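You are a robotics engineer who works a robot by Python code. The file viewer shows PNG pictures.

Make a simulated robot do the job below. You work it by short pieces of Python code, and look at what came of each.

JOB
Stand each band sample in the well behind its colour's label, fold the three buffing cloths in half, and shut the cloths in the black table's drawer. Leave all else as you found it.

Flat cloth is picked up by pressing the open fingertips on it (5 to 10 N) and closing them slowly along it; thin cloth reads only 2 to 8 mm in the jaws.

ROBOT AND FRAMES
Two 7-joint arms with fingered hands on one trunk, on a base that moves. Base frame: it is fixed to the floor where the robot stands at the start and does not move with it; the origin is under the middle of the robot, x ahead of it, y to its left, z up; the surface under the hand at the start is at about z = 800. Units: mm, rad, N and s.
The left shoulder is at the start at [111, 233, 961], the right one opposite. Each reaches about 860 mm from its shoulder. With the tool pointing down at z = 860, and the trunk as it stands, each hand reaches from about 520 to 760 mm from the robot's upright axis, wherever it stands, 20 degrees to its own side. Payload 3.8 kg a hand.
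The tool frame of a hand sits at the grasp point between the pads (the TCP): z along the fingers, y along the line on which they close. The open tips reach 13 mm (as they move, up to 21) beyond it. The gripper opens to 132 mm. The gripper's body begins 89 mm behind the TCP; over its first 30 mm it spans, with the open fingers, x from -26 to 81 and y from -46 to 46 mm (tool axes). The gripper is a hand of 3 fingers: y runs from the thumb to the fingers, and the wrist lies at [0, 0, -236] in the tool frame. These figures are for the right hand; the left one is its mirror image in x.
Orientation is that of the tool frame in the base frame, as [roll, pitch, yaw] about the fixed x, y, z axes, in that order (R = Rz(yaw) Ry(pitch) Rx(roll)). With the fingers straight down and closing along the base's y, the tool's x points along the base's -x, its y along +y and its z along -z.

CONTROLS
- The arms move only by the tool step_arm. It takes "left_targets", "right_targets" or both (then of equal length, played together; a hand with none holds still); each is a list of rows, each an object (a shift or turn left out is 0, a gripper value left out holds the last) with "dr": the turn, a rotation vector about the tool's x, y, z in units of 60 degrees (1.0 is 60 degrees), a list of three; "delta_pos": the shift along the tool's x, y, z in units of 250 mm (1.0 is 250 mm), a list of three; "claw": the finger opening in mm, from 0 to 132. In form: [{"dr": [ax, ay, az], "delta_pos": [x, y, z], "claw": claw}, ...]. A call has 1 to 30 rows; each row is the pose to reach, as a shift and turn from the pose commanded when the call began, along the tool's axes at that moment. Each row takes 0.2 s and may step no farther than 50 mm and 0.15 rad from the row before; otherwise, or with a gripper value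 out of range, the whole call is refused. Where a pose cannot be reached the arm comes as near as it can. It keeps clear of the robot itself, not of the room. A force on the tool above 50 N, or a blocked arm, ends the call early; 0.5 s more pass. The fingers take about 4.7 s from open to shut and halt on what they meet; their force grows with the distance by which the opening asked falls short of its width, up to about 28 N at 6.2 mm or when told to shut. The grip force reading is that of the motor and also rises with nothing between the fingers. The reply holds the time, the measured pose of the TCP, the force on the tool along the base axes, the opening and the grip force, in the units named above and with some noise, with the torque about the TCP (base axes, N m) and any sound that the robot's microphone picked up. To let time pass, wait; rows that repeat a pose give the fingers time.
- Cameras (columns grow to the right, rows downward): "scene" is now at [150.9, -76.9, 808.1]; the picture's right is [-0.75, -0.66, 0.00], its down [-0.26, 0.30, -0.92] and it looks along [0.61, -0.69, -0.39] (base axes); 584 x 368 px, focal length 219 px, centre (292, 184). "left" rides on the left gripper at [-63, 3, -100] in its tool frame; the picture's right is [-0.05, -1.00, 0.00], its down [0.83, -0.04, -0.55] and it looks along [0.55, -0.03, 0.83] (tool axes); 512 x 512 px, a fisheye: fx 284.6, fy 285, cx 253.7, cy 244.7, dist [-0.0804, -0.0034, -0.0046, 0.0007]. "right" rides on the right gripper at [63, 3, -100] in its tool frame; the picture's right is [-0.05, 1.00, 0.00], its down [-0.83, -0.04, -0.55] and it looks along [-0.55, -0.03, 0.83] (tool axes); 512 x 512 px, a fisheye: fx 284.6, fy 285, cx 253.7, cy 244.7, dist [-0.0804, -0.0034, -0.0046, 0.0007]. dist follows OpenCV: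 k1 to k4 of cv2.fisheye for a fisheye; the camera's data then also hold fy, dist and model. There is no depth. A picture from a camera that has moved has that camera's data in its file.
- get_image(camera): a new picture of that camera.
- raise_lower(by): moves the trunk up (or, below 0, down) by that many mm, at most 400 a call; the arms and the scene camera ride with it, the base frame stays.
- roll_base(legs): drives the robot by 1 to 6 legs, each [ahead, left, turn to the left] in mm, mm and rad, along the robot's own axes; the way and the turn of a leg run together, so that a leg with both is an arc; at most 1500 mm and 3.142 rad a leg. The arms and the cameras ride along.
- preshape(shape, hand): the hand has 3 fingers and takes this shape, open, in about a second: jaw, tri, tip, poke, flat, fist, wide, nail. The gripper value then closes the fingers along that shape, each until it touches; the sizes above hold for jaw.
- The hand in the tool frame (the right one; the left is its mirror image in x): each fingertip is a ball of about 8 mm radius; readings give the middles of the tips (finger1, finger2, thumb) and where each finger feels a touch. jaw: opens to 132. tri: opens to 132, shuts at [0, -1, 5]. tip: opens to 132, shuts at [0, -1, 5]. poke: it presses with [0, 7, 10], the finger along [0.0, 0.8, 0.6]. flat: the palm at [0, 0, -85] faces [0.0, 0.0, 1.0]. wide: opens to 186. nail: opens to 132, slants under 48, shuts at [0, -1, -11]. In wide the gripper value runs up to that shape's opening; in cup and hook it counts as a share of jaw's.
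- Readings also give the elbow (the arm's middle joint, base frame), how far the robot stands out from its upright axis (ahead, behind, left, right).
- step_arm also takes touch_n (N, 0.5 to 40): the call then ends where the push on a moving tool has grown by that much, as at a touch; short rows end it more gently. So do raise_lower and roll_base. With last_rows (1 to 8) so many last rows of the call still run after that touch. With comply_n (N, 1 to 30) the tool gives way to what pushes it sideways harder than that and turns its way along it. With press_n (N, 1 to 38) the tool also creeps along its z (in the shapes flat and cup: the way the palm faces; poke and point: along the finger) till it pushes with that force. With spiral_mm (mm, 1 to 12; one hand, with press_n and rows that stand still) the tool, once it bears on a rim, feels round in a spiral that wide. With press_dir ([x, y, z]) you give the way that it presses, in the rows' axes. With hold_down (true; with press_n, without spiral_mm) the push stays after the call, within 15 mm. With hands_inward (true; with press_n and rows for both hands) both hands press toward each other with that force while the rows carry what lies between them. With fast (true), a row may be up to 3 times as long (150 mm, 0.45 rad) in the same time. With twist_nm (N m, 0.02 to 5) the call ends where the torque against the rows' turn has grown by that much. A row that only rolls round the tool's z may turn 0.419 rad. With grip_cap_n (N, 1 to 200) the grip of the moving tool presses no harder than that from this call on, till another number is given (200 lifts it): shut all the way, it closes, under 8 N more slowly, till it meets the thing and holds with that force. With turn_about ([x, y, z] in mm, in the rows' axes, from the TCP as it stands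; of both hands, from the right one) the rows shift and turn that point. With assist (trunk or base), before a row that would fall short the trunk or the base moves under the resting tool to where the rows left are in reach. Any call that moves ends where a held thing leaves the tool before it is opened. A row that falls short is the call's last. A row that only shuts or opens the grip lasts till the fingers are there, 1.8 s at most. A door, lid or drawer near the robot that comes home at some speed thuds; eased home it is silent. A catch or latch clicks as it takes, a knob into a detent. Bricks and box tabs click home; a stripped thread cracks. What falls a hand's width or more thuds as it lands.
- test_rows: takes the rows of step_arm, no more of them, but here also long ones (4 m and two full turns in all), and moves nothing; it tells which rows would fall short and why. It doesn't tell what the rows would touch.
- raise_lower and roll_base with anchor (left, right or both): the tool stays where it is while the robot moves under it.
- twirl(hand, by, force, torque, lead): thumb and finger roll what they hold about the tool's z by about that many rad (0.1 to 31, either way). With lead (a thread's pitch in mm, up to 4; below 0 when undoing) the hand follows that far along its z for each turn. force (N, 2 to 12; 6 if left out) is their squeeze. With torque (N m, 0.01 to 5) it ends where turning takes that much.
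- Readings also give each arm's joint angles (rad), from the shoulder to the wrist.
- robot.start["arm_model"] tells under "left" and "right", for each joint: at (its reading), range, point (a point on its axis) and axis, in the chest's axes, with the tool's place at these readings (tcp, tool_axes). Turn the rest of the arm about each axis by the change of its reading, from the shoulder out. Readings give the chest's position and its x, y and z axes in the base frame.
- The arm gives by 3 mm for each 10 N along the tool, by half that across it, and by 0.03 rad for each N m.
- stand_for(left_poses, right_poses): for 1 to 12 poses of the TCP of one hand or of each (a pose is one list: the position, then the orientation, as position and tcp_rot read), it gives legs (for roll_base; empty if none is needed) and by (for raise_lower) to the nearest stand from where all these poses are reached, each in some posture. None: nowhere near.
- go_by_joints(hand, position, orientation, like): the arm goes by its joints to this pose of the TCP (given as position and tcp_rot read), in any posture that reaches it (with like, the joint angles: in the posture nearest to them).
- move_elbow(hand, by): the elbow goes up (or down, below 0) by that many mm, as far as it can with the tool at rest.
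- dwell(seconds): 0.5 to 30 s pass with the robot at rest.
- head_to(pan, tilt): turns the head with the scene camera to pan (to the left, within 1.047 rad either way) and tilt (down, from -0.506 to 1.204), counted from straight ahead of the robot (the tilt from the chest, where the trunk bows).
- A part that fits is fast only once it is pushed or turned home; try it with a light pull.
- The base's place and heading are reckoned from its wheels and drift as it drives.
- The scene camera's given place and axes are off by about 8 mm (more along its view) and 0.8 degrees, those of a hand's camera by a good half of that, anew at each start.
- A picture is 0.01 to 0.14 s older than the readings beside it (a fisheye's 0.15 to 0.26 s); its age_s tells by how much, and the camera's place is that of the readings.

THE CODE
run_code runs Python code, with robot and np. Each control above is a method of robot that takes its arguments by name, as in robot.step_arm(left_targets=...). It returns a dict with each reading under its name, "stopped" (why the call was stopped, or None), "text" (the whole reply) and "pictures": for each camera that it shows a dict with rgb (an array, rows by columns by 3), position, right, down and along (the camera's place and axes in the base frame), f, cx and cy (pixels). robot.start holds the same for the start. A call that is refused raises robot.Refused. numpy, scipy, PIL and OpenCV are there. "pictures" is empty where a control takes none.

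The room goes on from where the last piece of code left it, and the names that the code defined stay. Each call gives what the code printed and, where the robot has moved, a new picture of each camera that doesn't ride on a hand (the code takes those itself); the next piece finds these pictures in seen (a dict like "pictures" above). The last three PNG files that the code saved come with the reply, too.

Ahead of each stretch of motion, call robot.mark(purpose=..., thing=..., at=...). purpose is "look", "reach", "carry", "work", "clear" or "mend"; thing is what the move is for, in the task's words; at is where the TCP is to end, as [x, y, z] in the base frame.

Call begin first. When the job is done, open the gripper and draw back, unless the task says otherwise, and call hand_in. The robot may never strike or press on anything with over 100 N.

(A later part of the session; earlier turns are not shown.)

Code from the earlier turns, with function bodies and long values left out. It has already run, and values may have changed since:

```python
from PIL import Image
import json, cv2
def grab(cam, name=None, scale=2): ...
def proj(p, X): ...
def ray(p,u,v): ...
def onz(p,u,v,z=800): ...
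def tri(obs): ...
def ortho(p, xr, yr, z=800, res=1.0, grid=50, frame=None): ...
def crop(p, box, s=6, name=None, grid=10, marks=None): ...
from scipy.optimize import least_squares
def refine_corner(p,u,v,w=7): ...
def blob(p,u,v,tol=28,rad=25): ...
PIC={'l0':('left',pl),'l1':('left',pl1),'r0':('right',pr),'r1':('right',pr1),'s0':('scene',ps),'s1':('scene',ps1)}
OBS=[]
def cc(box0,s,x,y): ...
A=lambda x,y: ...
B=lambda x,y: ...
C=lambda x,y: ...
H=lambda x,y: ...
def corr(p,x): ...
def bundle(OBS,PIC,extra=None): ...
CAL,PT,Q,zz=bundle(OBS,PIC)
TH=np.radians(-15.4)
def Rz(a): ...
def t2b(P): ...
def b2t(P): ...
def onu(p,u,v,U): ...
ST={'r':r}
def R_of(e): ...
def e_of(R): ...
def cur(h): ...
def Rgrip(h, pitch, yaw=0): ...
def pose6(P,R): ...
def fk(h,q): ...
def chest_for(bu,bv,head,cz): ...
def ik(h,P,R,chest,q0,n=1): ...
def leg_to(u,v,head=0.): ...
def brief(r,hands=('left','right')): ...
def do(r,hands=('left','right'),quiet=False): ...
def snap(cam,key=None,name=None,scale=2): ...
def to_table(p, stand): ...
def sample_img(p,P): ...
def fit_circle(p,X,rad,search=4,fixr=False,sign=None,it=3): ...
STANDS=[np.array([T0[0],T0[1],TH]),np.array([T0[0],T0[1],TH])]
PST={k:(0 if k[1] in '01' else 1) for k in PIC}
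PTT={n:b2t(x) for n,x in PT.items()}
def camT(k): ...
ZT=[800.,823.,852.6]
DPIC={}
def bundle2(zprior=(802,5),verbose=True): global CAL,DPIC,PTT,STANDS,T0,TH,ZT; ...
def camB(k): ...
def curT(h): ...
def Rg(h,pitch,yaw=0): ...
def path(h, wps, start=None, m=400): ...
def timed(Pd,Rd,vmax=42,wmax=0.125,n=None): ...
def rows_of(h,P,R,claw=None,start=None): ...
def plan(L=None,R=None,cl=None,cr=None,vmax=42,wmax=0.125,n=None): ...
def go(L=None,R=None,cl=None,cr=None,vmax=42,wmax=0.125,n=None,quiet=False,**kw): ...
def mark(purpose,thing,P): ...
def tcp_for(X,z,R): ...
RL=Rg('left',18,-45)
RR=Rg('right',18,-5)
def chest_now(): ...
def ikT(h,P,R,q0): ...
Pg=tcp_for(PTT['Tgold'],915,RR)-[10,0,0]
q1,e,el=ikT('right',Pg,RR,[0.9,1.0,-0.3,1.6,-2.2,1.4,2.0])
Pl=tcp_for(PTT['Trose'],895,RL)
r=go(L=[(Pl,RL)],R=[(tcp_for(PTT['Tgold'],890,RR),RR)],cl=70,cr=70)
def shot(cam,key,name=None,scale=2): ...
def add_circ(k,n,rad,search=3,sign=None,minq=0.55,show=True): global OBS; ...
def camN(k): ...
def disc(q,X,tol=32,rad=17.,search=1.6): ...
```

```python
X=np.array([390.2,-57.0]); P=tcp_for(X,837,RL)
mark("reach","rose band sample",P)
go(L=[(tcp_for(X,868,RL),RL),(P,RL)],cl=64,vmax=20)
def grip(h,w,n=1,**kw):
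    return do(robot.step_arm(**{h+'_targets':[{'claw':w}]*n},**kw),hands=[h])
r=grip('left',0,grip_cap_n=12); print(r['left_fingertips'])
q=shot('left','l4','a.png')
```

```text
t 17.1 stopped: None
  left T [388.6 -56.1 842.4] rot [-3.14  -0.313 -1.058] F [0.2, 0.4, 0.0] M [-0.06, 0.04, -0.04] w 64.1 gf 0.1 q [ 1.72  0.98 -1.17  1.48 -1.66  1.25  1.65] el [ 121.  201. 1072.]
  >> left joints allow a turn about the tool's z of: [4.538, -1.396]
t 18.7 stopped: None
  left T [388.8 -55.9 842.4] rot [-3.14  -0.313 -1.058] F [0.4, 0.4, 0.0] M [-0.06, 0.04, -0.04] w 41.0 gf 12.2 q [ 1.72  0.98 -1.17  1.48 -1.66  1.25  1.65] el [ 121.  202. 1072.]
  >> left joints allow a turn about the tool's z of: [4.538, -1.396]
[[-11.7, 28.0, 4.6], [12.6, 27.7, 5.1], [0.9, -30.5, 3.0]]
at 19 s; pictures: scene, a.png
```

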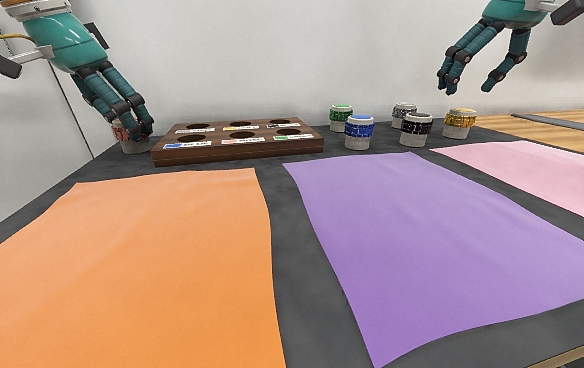

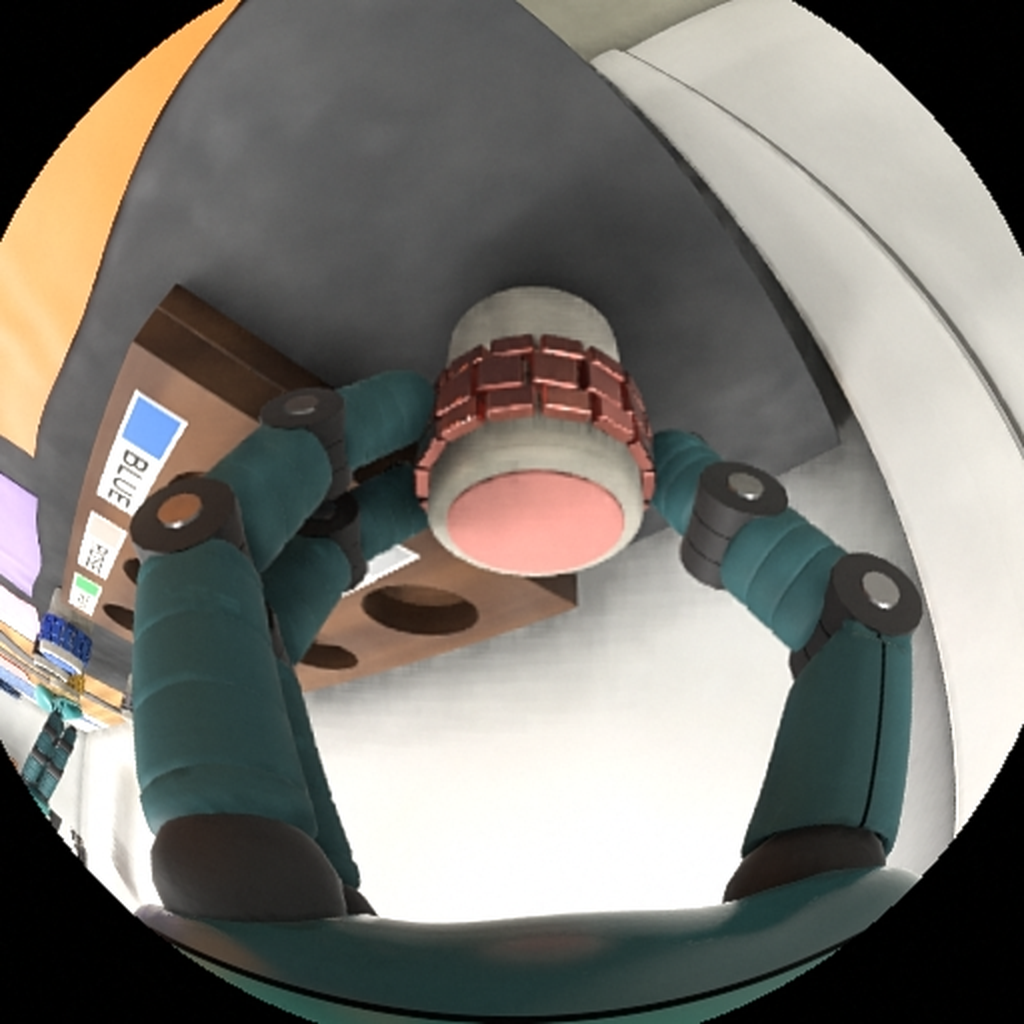

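```python
qn=camN('l4'); Xs,rr,ql_=disc(qn,[390,-57,852]); print(Xs,rr,ql_)
def arc_fit(q,C,rad,a0,half=1.0,search=3,fixr=True,n=41,sign=None,it=2):
    # fit a circle to the arc that faces the camera
    C=np.array(C,float); an=a0+np.linspace(-half,half,n); r0=rad
    for k in range(it):
        rs=np.arange(r0-search,r0+search+.01,0.15)
        I=sample_img(q,C+np.stack([np.outer(np.cos(an),rs),np.outer(np.sin(an),rs),np.zeros((n,len(rs)))],-1)); I=cv2.GaussianBlur(I,(0,0),sigmaX=2,sigmaY=0.5)
        D=np.gradient(I,axis=1); g=np.linalg.norm(D,axis=2) if sign is None else np.maximum(sign*D.sum(2),0)
        j=g.argmax(1); ok=(j>0)&(j<len(rs)-1)
        pts=np.stack([C[0]+rs[j]*np.cos(an),C[1]+rs[j]*np.sin(an)],1)[ok]
        s=least_squares(lambda c:np.hypot(*(pts-c[:2]).T)-(rad if fixr else c[2]),[C[0],C[1],r0],loss='cauchy',f_scale=0.3)
        C[:2]=s.x[:2]; r0=rad if fixr else s.x[2]; search=max(1.5,search*.6)
    return C,r0,float(np.mean(np.abs(s.fun)<0.5)*ok.mean())
def toward(q,C): d=q['position']-C; return np.arctan2(d[1],d[0])
for zb in (799,800,801,802):
    C=np.array([Xs[0],Xs[1],zb]); print(zb,arc_fit(qn,C,20.5,toward(qn,C),half=1.2,fixr=False,sign=-1))
P0,R0=curT('left'); Wn=PTT['Wrose']
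back=np.array([np.cos(np.radians(135)),np.sin(np.radians(135)),0])
Pv=tcp_for(Wn,837+23+33,RL)+12*back
mark("carry","rose band sample",tcp_for(Wn,845,RL))
go(L=[(P0+[0,0,35],RL),(P0+[-8,-40,62],RL),(Pv,RL)],vmax=35)
q=shot('left','l5','a.png')
```

```text
[389.704 -57.631 852.   ] 17.421797164556775 0.9722222222222222
799 (array([390.623, -58.281, 799.   ]), np.float64(21.489890623040864), 1.0)
800 (array([389.976, -57.734, 800.   ]), np.float64(21.266355460464883), 1.0)
801 (array([389.38 , -57.223, 801.   ]), np.float64(21.08642162937141), 1.0)
802 (array([388.772, -56.708, 802.   ]), np.float64(20.918073938291883), 1.0)
t 20.8 stopped: None
  left T [ 345.5 -228.   898.1] rot [-3.138 -0.313 -1.058] F [0.1, 0.5, -1.0] M [-0.08, 0.01, -0.03] w 40.3 gf 11.7 q [ 1.92  0.66 -1.19  1.46 -1.72  1.38  2.  ] el [ 162.   90. 1096.]
  >> left joints allow a turn about the tool's z of: [4.887, -1.047]
at 21 s; pictures: scene, a.png
```

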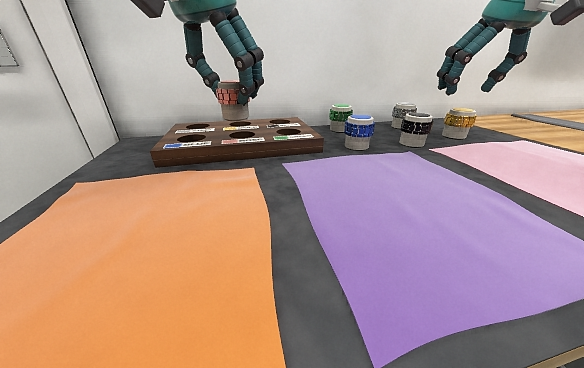

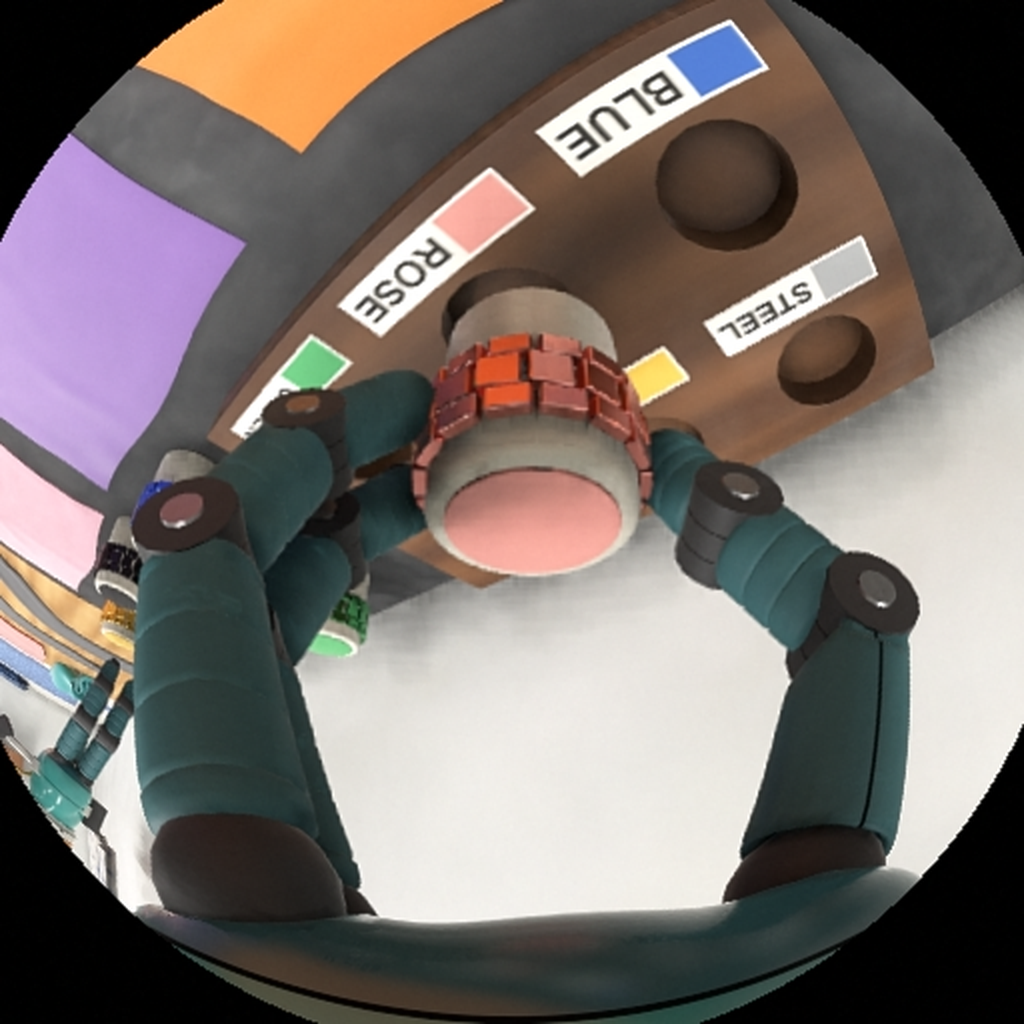

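```python
qn=camN('l5'); P1,R1=curT('left')
for n in ('Wblue','Wsilver'): print(n,PTT[n].round(1),disc(qn,PTT[n],rad=22.2))
print('Wrose',PTT['Wrose'].round(1),arc_fit(qn,PTT['Wrose'],22.2,np.radians(165),half=0.75,search=2.5,sign=1))
def carry_pt(X,A,B): return B[0]+B[1]@(A[1].T@(np.array(X)-A[0]))
top=carry_pt([389.7,-57.6,852],(P0,R0),(P1,R1)); bot=carry_pt([389.7,-57.6,800.4],(P0,R0),(P1,R1)); print(top,bot)
print(disc(qn,top)); print(arc_fit(qn,bot,21.2,toward(qn,bot),half=1.2,search=2,sign=-1))
def circ(q,C,rad,n=60): return [proj(q,np.array(C)+[rad*np.cos(a),rad*np.sin(a),0]) for a in np.linspace(0,2*np.pi,n,endpoint=False)]
crop(PIC['l5'][1],(150,40,450,300),4,'a.png',marks=circ(qn,PTT['Wrose'],22.2)+circ(qn,PTT['Wblue'],22.2)+circ(qn,PTT['Wsilver'],22.2)+circ(qn,top,17.4)+circ(qn,bot,21.2))
```

```text
Wblue [ 355.8 -155.   822.2] (array([ 354.18 , -161.028,  822.222]), np.float64(22.247506596965934), 0.9583333333333334)
Wsilver [ 439.  -155.5  822.2] (array([ 436.697, -161.651,  822.208]), np.float64(22.22236501926615), 1.0)
Wrose [ 354.8 -237.1  822.2] (array([ 353.542, -243.508,  822.187]), 22.2, 1.0)
[ 346.444 -229.758  907.699] [ 346.513 -229.688  856.099]
(array([ 344.978, -229.306,  907.699]), np.float64(17.393259210033943), 0.9583333333333334)
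(array([ 346.012, -229.794,  856.099]), 21.2, 1.0)
at 21 s; pictures: a.png
```

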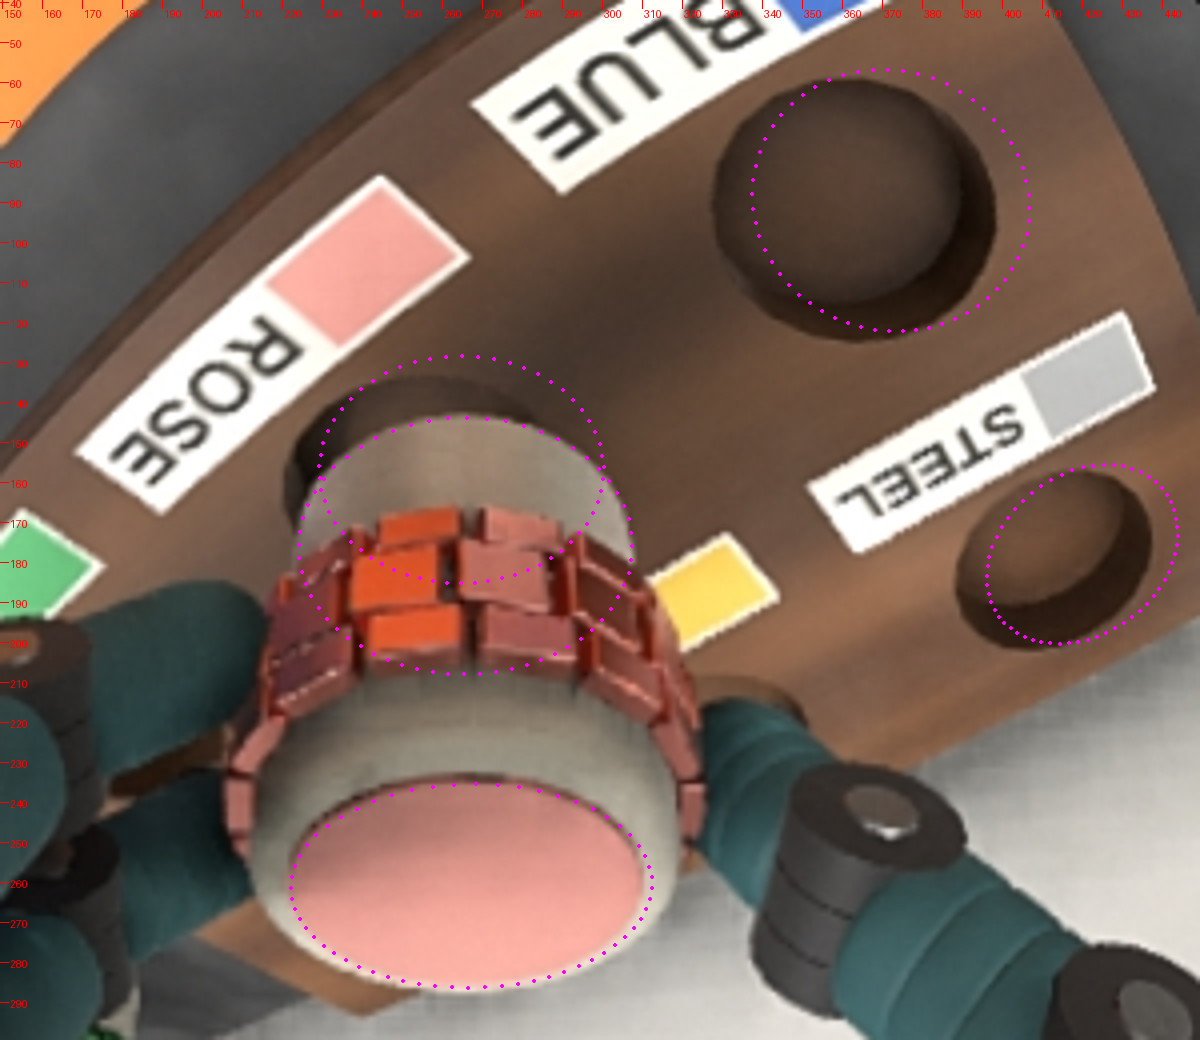

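```python
import time
g=robot.get_image(camera='left'); print(g.keys()); print(g['text']); print({k:v for k,v in g['pictures']['left'].items() if k!='rgb'}, PIC['l5'][1]['position'])
q=shot('left','l5'); qn=camN('l5')
for n in ('Wblue','Wsilver'): print(n,PTT[n].round(1),disc(qn,PTT[n],rad=22.2))
print(arc_fit(qn,[353.5,-243.5,822.2],22.2,np.radians(165),half=0.75,search=3,sign=1))
print(disc(qn,top)); print(arc_fit(qn,bot,21.2,toward(qn,bot),half=1.2,search=2,sign=-1))
```

```text
dict_keys(['stopped', 'text', 'taken', 'pictures'])
taken
{'position': array([ 553. , -255.2,  972.9]), 'right': array([ 0.846,  0.534, -0.013]), 'down': array([ 0.34 , -0.52 ,  0.784]), 'along': array([ 0.412, -0.667, -0.621]), 'f': 284.6, 'cx': 253.7, 'cy': 244.7, 'fy': 285.0, 'dist': array([-0.08 , -0.003, -0.005,  0.001]), 'model': 'fisheye', 'age_s': 0.251} [ 553.  -255.2  972.9]
Wblue [ 355.8 -155.   822.2] (array([ 354.179, -161.033,  822.222]), np.float64(22.246205285841683), 0.9583333333333334)
Wsilver [ 439.  -155.5  822.2] (array([ 436.714, -161.659,  822.208]), np.float64(22.22410786290121), 1.0)
(array([ 353.547, -243.502,  822.2  ]), 22.2, 1.0)
(array([ 344.981, -229.3  ,  907.699]), np.float64(17.396792621056864), 0.9166666666666667)
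(array([ 346.013, -229.782,  856.099]), 21.2, 1.0)
at 21 s; pictures: none, as the robot has not moved
```

```python
for n,(u,v) in {'oBR':(301,153),'uBL':(246,244),'uBR':(110,491)}.items():
    c=refine_corner(PIC['l5'][1],u/2-.5,v/2-.5); print(n,onz(qn,*c,ZT[0]).round(1),PTT[n].round(1))
shot('scene','s3')
print(PIC['s2'][1]['position'],PIC['s3'][1]['position'],ST['r']['robot x, y, heading'],ST['r']['chest position'])
a=crop(PIC['s2'][1],(140,75,340,200),6); b=crop(PIC['s3'][1],(140,75,340,200),6)
im=Image.new('RGB',(a.width,a.height*2)); im.paste(a,(0,0)); im.paste(b,(0,a.height)); im.save('a.png')
qs=camB('s2'); q3=dict(qs); q3['rgb']=PIC['s3'][1]['rgb']
```

```text
oBR [ 264.3 -252.8  798.3] [ 265.7 -246.6  798.3]
uBL [ 268.7 -295.   798.3] [ 270.  -289.2  797.4]
uBR [ 262.3 -517.8  798.3] [ 263.6 -510.3  798.6]
[ 225.  -218.4  940.7] [ 225.  -218.4  940.2] [45.5, -141.6, -0.268] [80.6, -153.3, 1088.2]
at 21 s; pictures: a.png
```

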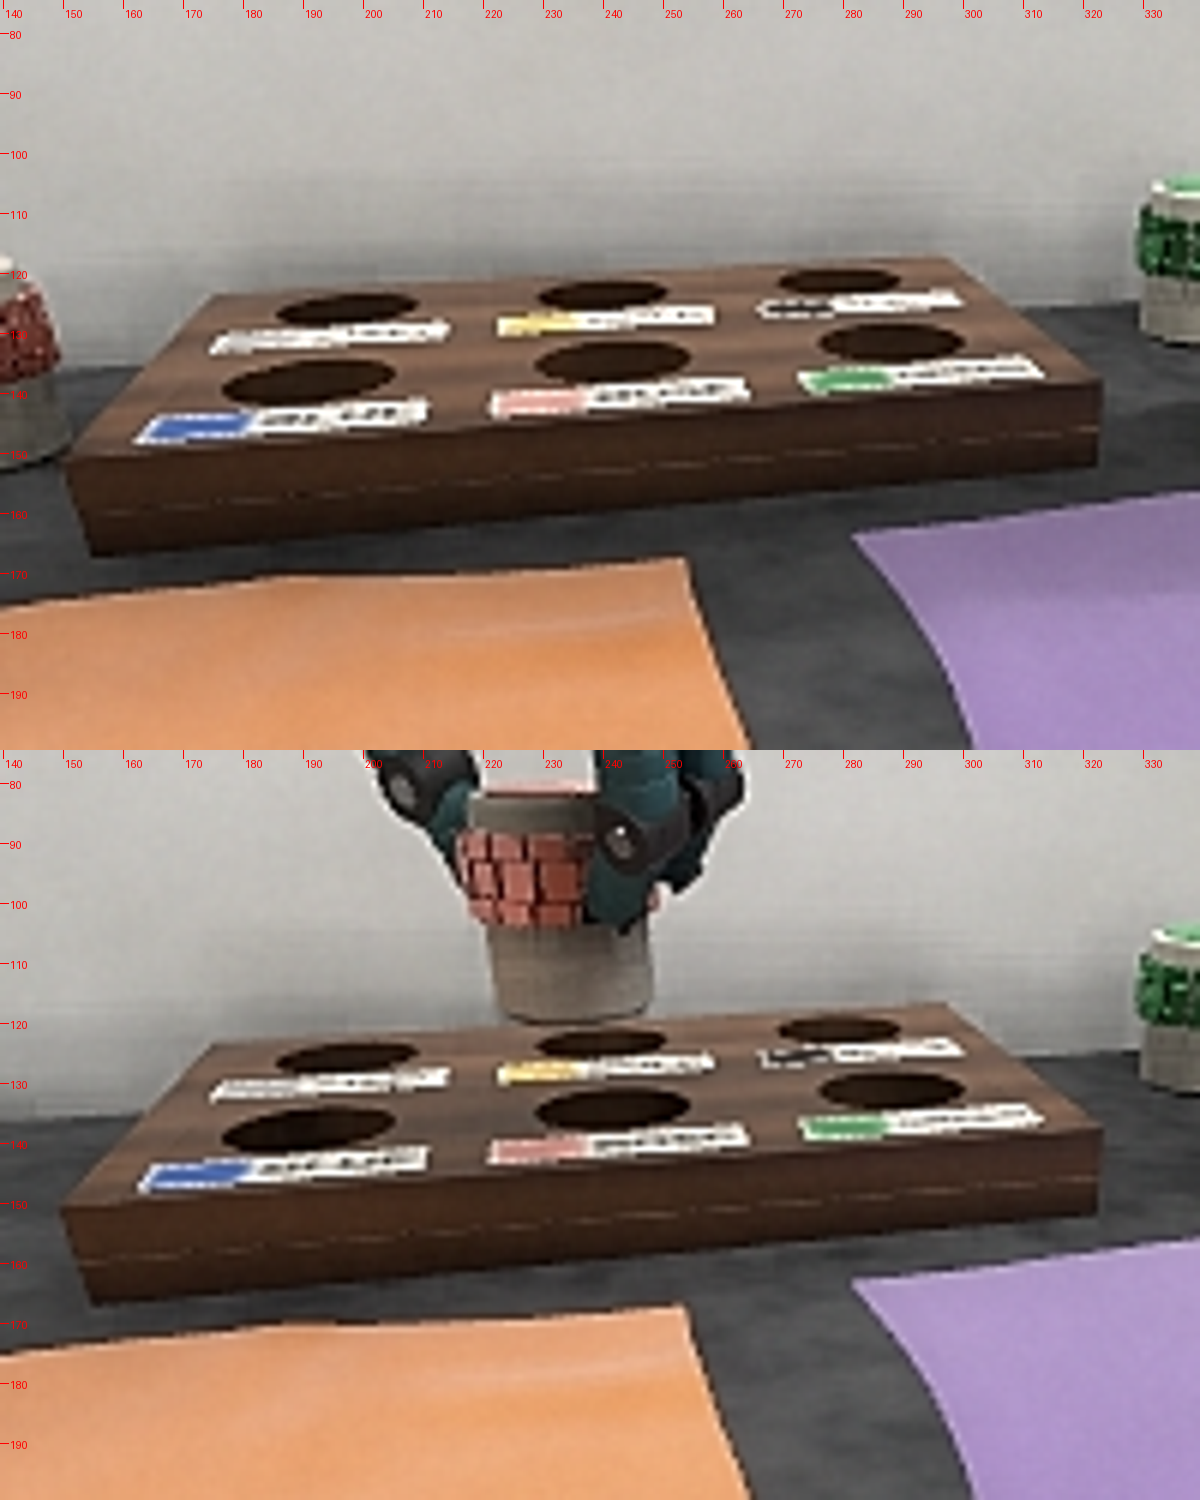

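```python
def label_edges(q,C,Wd=65.,Ht=20.5,th=0.,search=4):
    # edge points (as rays) of the white label round centre C; long side along v
    out=[]; Rm=Rz(th)
    for nrm,tan,off,ln in (([1,0,0],[0,1,0],Ht/2,Wd),([-1,0,0],[0,1,0],Ht/2,Wd),([0,1,0],[1,0,0],Wd/2,Ht),([0,-1,0],[1,0,0],Wd/2,Ht)):
        nrm=Rm@np.array(nrm,float); tan=Rm@np.array(tan,float); ts=np.linspace(-ln/2+3,ln/2-3,14); ds=np.arange(-search,search+.01,.1)
        P=C+ts[:,None,None]*tan+(off+ds)[None,:,None]*nrm
        I=cv2.GaussianBlur(sample_img(q,P).min(2),(0,0),sigmaX=2,sigmaY=.3); D=-np.gradient(I,axis=1)
        for i in range(len(ts)):
            j=D[i].argmax()
            if 0<j<len(ds)-1 and D[i,j]>2.0 and I[i,min(j+15,len(ds)-1)]>8: out.append((nrm,P[i,j]))
    return out
def fit_label(q,C,Wd=65.,Ht=20.5,free=False,search=4):
    C=np.array(C,float); th=0.; o=q['position']
    for it in range(3):
        E=label_edges(q,C,Wd,Ht,th,search); N=np.array([e[0] for e in E]); N0=np.round(N@Rz(th)); Pp=np.array([e[1] for e in E])
        def f(x):
            off=np.where(np.abs(N0[:,0])>.5,(x[4] if free else Ht)/2,(x[3] if free else Wd)/2)
            return np.append(((Pp-[x[0],x[1],0])*(N0@Rz(x[2]).T)).sum(1)-off,x[2]*20)
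        s=least_squares(f,[C[0],C[1],th,Wd,Ht],loss='cauchy',f_scale=.25); C[:2]=s.x[:2]; th=s.x[2]
        if free: Wd,Ht=s.x[3:5]
        search=max(1.5,search*.5)
    return C,round(th,4),round(Wd,2),round(Ht,2),round(float(np.sum(np.abs(s.fun)<.4))/56,2)
for k,n,Wc in [('l5','blue',[354.18,-161.03,822.2]),('l5','rose',[353.55,-243.5,822.2]),('l5','silver',[436.7,-161.66,822.2])]:
    o=fit_label(camN(k),np.array(Wc)+[-36,0,0],free=True); print(n,o,o[0]-Wc)
ortho(camN('l5'),(290,480),(-370,-100),z=822.2,res=0.25,grid=10).save('a.png')
```

```text
blue (array([ 318.201, -160.816,  822.2  ]), np.float64(-0.0076), np.float64(66.95), np.float64(18.46), 1.02) [-35.979   0.214   0.   ]
rose (array([ 317.525, -243.68 ,  822.2  ]), np.float64(-0.007), np.float64(67.11), np.float64(18.56), 1.02) [-36.025  -0.18    0.   ]
silver (array([ 401.08 , -161.399,  822.2  ]), np.float64(-0.008), np.float64(67.19), np.float64(18.84), 1.02) [-35.62    0.261   0.   ]
at 21 s; pictures: a.png
```

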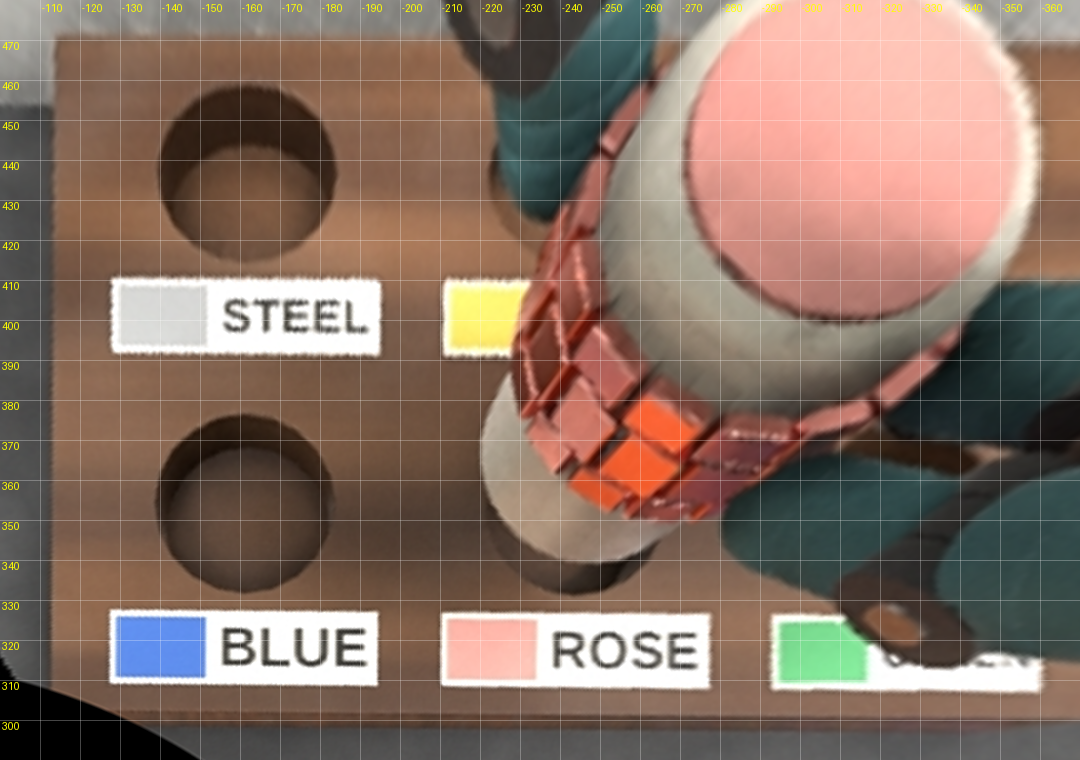

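```python
def shot(cam,key,name=None,scale=2):
    time.sleep(0.15); snap(cam,key,name,scale); PST[key]=len(STANDS)-1; return camN(key)
def pnp_rack(q,guess,labels,verbose=True):
    # where the rack stands in this picture, from its labels; also the height of its top (by the known pitch)
    out={}
    for n in labels:
        C=np.array(guess)+WOFF[n]+[-35.9,0,0]
        try: o=fit_label(q,C,67.1,18.6)
        except Exception as ex: continue
        if verbose: print('  label',n,(o[0]-WOFF[n]+[35.9,0,0]).round(2),o[1],o[4])
        if o[4]>.7: out[n]=o[0]+[35.9,0,0]
    return out
PITCH=82.7
WOFF={'blue':np.array([0,0,0.]),'rose':np.array([0,-PITCH,0]),'green':np.array([0,-2*PITCH,0]),'silver':np.array([PITCH,0,0]),'gold':np.array([PITCH,-PITCH,0]),'black':np.array([PITCH,-2*PITCH,0])}
P1,R1=curT('left'); bot=np.array([346.01,-229.78,856.1]); top=np.array([344.98,-229.3,907.7])
d=np.array([353.5,-243.5,827.2])-bot
go(L=[(P1+d*[.85,.85,.55],RL),(P1+d,RL)],vmax=14)
qn=shot('left','l6'); P2,R2=curT('left'); bot2=carry_pt(bot,(P1,R1),(P2,R2))
b=arc_fit(qn,bot2,21.2,toward(qn,bot2),half=1.0,search=1.5,sign=-1); print('foot',bot2,b)
w=pnp_rack(qn,[354.2,-161,822.2],['blue','rose','silver']); print(w)
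for n in ('blue','silver'): print(disc(qn,w[n],rad=22.2))
crop(PIC['l6'][1],(150,40,450,300),4,'a.png',marks=circ(qn,w['rose'],22.2)+circ(qn,b[0],21.2));
```

```text
t 22.2 stopped: None
  left T [ 353.1 -241.3  868.4] rot [ 3.136 -0.318 -1.056] F [0.3, 0.5, -0.5] M [-0.07, 0.05, -0.04] w 40.3 gf 12.0 q [ 1.89  0.6  -1.21  1.4  -1.75  1.33  1.98] el [ 163.   76. 1080.]
  >> left joints allow a turn about the tool's z of: [4.887, -1.047]
foot [ 353.438 -243.45   826.418] (array([ 353.607, -243.58 ,  826.418]), 21.2, 1.0)
  label blue [ 355.56 -155.78  822.2 ] -0.0066 0.48
  label rose [ 354.33 -217.33  822.2 ] -0.0105 0.38
  label silver [ 355.7  -277.49  822.2 ] -0.0026 0.07
{}
Traceback (most recent call last):
  File "code24", line 22, in <module>
    for n in ('blue','silver'): print(disc(qn,w[n],rad=22.2))
                                              ~^^^
KeyError: 'blue'
at 22 s; pictures: scene
```

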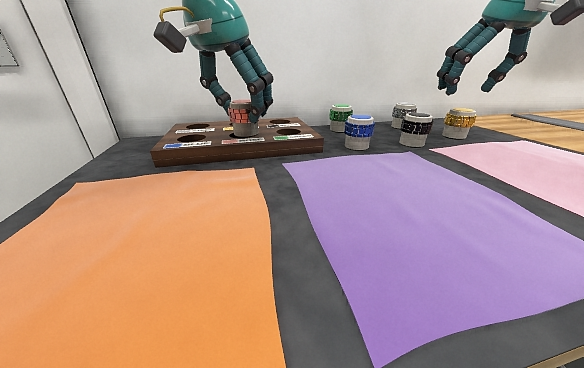

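```python
ortho(qn,(290,480),(-370,-100),z=822.2,res=0.25,grid=10).save('a.png'); crop(PIC['l6'][1],(150,40,450,300),4,'b.png');
```

```text
at 22 s; pictures: a.png, b.png
```

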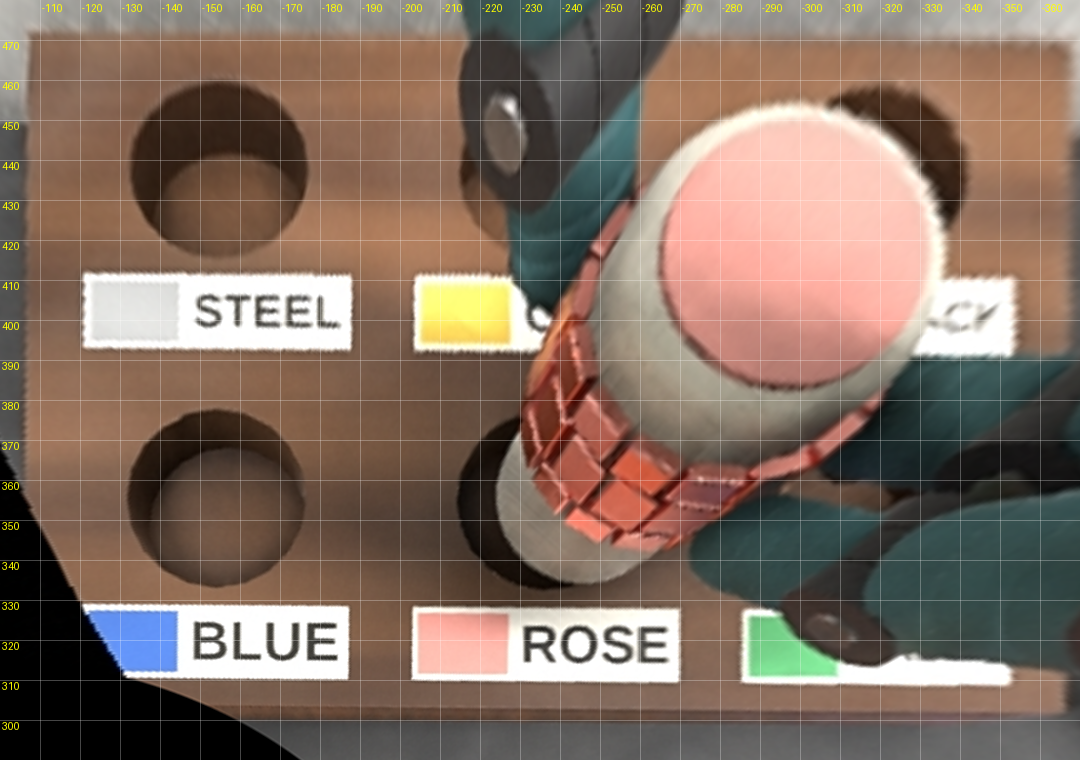

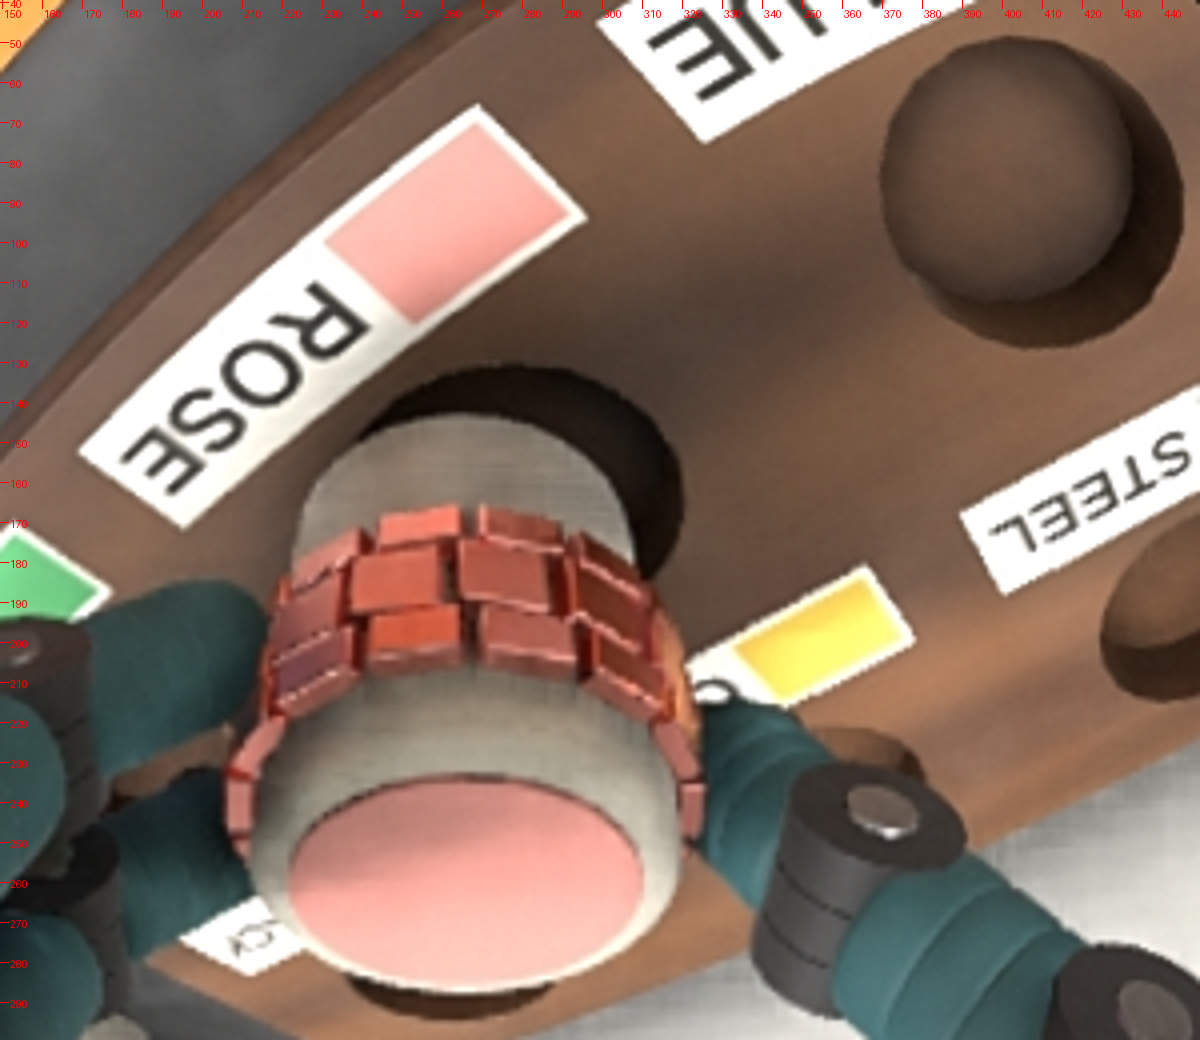

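```python
print([ (k,PIC[k][1]['age_s']) for k in ('l3','l4','l5','l6','s3')])
qs=camB('s2'); d=ray(qs,235.1,116.3); o=qs['position']; print('s3 foot', o+d*(346.5-o[0])/d[0], 'told',bot)
for n,(u,v) in {'Wrose':(241.5,134.2),'Wblue':(190.7,137.5)}.items(): print(n,onz(qs,u,v,822.2))
q7=shot('left','l7'); print(PIC['l7'][1]['age_s'],np.abs(PIC['l7'][1]['rgb'].astype(float)-PIC['l6'][1]['rgb']).mean())
w=pnp_rack(q7,[355.5,-154,822.2],['blue','rose','silver']); print(w)
print(disc(q7,[355.5,-154,822.2],rad=22.2),disc(q7,[438,-154,822.2],rad=22.2),arc_fit(q7,[355,-236.5,822.2],22.2,np.radians(115),half=0.9,search=2,sign=1))
shot('scene','s4'); crop(PIC['s4'][1],(200,85,300,150),12,'a.png',grid=5);
```

```text
[('l3', 0.257), ('l4', 0.253), ('l5', 0.251), ('l6', 0.249), ('s3', 0.033)]
s3 foot [ 346.5   -230.305  854.798] told [ 346.01 -229.78  856.1 ]
Wrose [ 355.768 -237.417  822.2  ]
Wblue [ 357.415 -154.572  822.2  ]
0.249 14.153746287027994
  label blue [ 355.54 -153.46  822.2 ] -0.0045 0.71
  label rose [ 354.9  -153.66  822.2 ] -0.007 1.02
  label silver [ 355.4  -154.26  822.2 ] -0.0061 1.02
{'blue': array([ 355.541, -153.462,  822.2  ]), 'rose': array([ 354.899, -236.36 ,  822.2  ]), 'silver': array([ 438.103, -154.26 ,  822.2  ])}
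(array([ 355.487, -154.041,  822.2  ]), np.float64(22.177205711339305), 0.9722222222222222) (array([ 437.656, -154.717,  822.2  ]), np.float64(22.094591432598936), 1.0) (array([ 355.055, -236.438,  822.2  ]), 22.2, 1.0)
at 22 s; pictures: a.png
```

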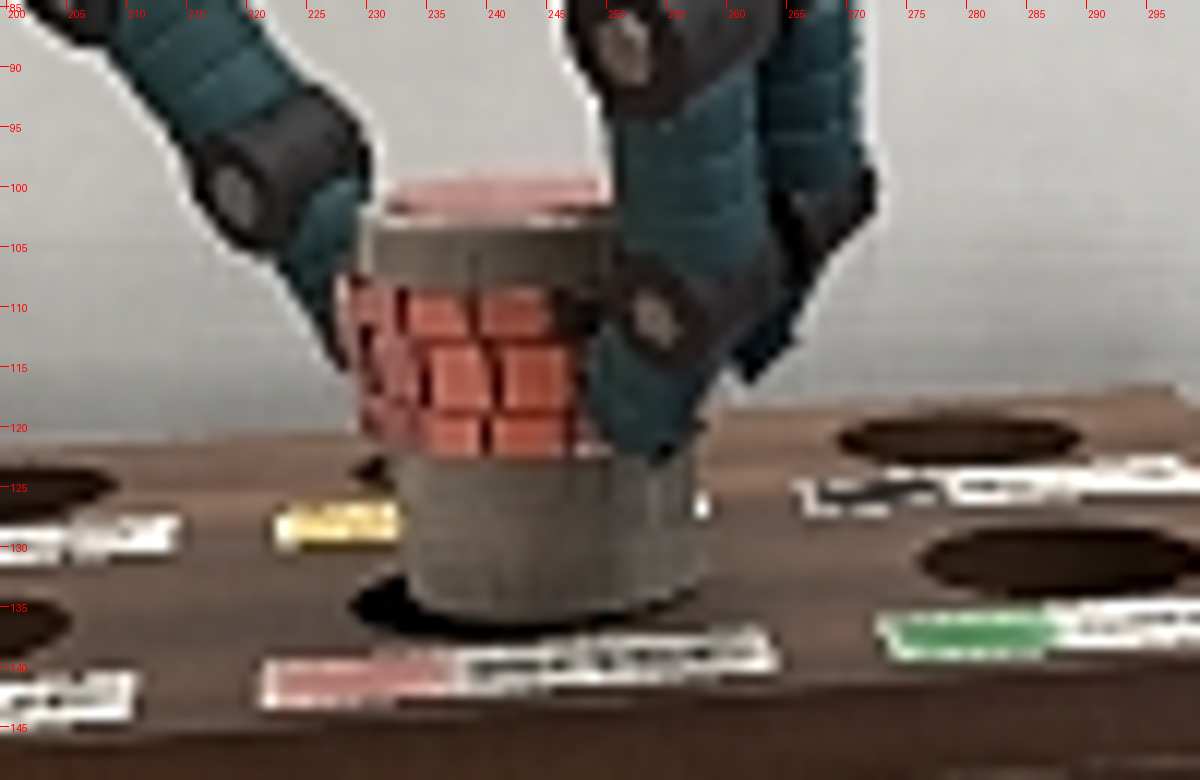

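```python
def go(L=None,R=None,cl=None,cr=None,vmax=42,wmax=0.125,n=None,quiet=False,hold=0,**kw):
    a=plan(L,R,cl,cr,vmax,wmax,n)
    for k in a: a[k]=a[k]+[a[k][-1]]*hold
    return do(robot.step_arm(**a,**kw),hands=[k.split('_')[0] for k in a],quiet=quiet)
def shot(cam,key,name=None,scale=2):
    snap(cam,key,name,scale); PST[key]=len(STANDS)-1; return camN(key)
P2,R2=curT('left'); foot=np.array([353.6,-243.58,826.4])
go(L=[(P2+[1.3,6.9,-0.5],RL)],vmax=14,hold=1)
qn=shot('left','l8'); P3,R3=curT('left'); f3=carry_pt(foot,(P2,R2),(P3,R3))
b=arc_fit(qn,f3,21.2,toward(qn,f3),half=1.0,search=1.5,sign=-1); print('foot',f3,b)
w=pnp_rack(qn,[355.5,-154,822.2],['blue','rose','silver']); print(w)
print(disc(qn,[355.5,-154,822.2],rad=22.2),disc(qn,[438,-154,822.2],rad=22.2))
crop(PIC['l8'][1],(200,100,340,220),8,'a.png',marks=circ(qn,w['rose'],22.2)+circ(qn,b[0],21.2));
```

```text
t 22.9 stopped: None
  left T [ 353.7 -234.8  868.8] rot [-3.14  -0.312 -1.06 ] F [0.2, 0.4, -1.0] M [-0.06, 0.03, -0.05] w 40.3 gf 12.1 q [ 1.89  0.62 -1.21  1.41 -1.75  1.33  1.98] el [ 162.   81. 1081.]
  >> left joints allow a turn about the tool's z of: [4.887, -1.047]
foot [ 354.198 -236.706  826.781] (array([ 354.206, -236.561,  826.781]), 21.2, 1.0)
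  label blue [ 356.09 -149.78  822.2 ] -0.0098 0.71
  label rose [ 355.19 -150.36  822.2 ] -0.0101 1.02
  label silver [ 357.4  -150.41  822.2 ] -0.0144 0.73
{'blue': array([ 356.091, -149.785,  822.2  ]), 'rose': array([ 355.189, -233.057,  822.2  ]), 'silver': array([ 440.102, -150.411,  822.2  ])}
(array([ 356.659, -149.719,  822.2  ]), np.float64(22.558367975184495), 1.0) (array([ 440.32 , -150.416,  822.2  ]), np.float64(22.55622242976327), 1.0)
at 23 s; pictures: scene, a.png
```

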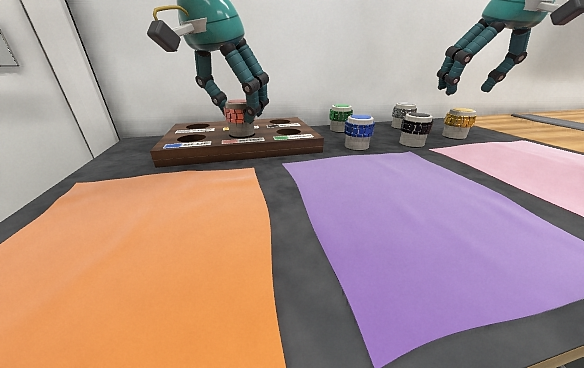

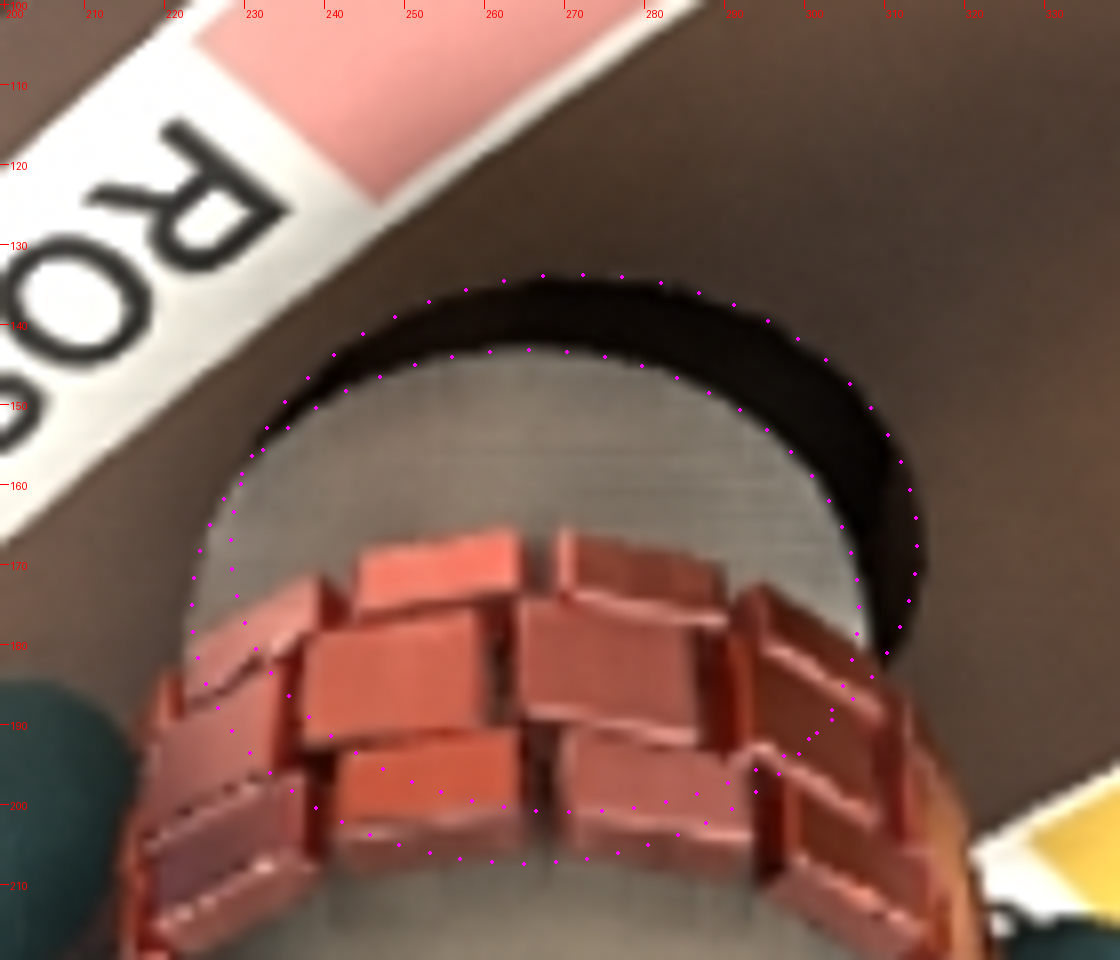

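```python
do(robot.dwell(seconds=0.5),hands=['left'])
qn=shot('left','l8'); P3,R3=curT('left'); f3=carry_pt(foot,(P2,R2),(P3,R3))
b=arc_fit(qn,f3,21.2,toward(qn,f3),half=1.0,search=1.5,sign=-1); print('foot',f3,b)
w=pnp_rack(qn,[355.5,-154,822.2],['blue','rose','silver']); print(w)
print(disc(qn,[355.5,-154,822.2],rad=22.2),disc(qn,[438,-154,822.2],rad=22.2))
crop(PIC['l8'][1],(200,100,340,220),8,'a.png',marks=circ(qn,w['rose'],22.2)+circ(qn,b[0],21.2));
shot('scene','s4'); crop(PIC['s4'][1],(200,85,300,150),12,'b.png',grid=5);
```

```text
t 23.4 stopped: None
  left T [ 353.8 -234.8  868.8] rot [-3.14  -0.312 -1.058] F [0.3, 0.3, -1.1] M [-0.05, 0.04, -0.04] w 40.3 gf 12.6 q [ 1.89  0.62 -1.21  1.4  -1.75  1.33  1.98] el [ 162.   81. 1081.]
foot [ 354.325 -236.775  826.781] (array([ 354.195, -236.466,  826.781]), 21.2, 1.0)
  label blue [ 355.72 -153.43  822.2 ] -0.0073 0.86
  label rose [ 355.05 -154.22  822.2 ] -0.0084 1.02
  label silver [ 356.51 -153.93  822.2 ] -0.0064 1.0
{'blue': array([ 355.722, -153.431,  822.2  ]), 'rose': array([ 355.047, -236.92 ,  822.2  ]), 'silver': array([ 439.21, -153.93,  822.2 ])}
(array([ 356.082, -153.658,  822.2  ]), np.float64(22.446381782420303), 1.0) (array([ 439.157, -154.329,  822.2  ]), np.float64(22.354298817783068), 1.0)
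at 23 s; pictures: scene, a.png, b.png
```

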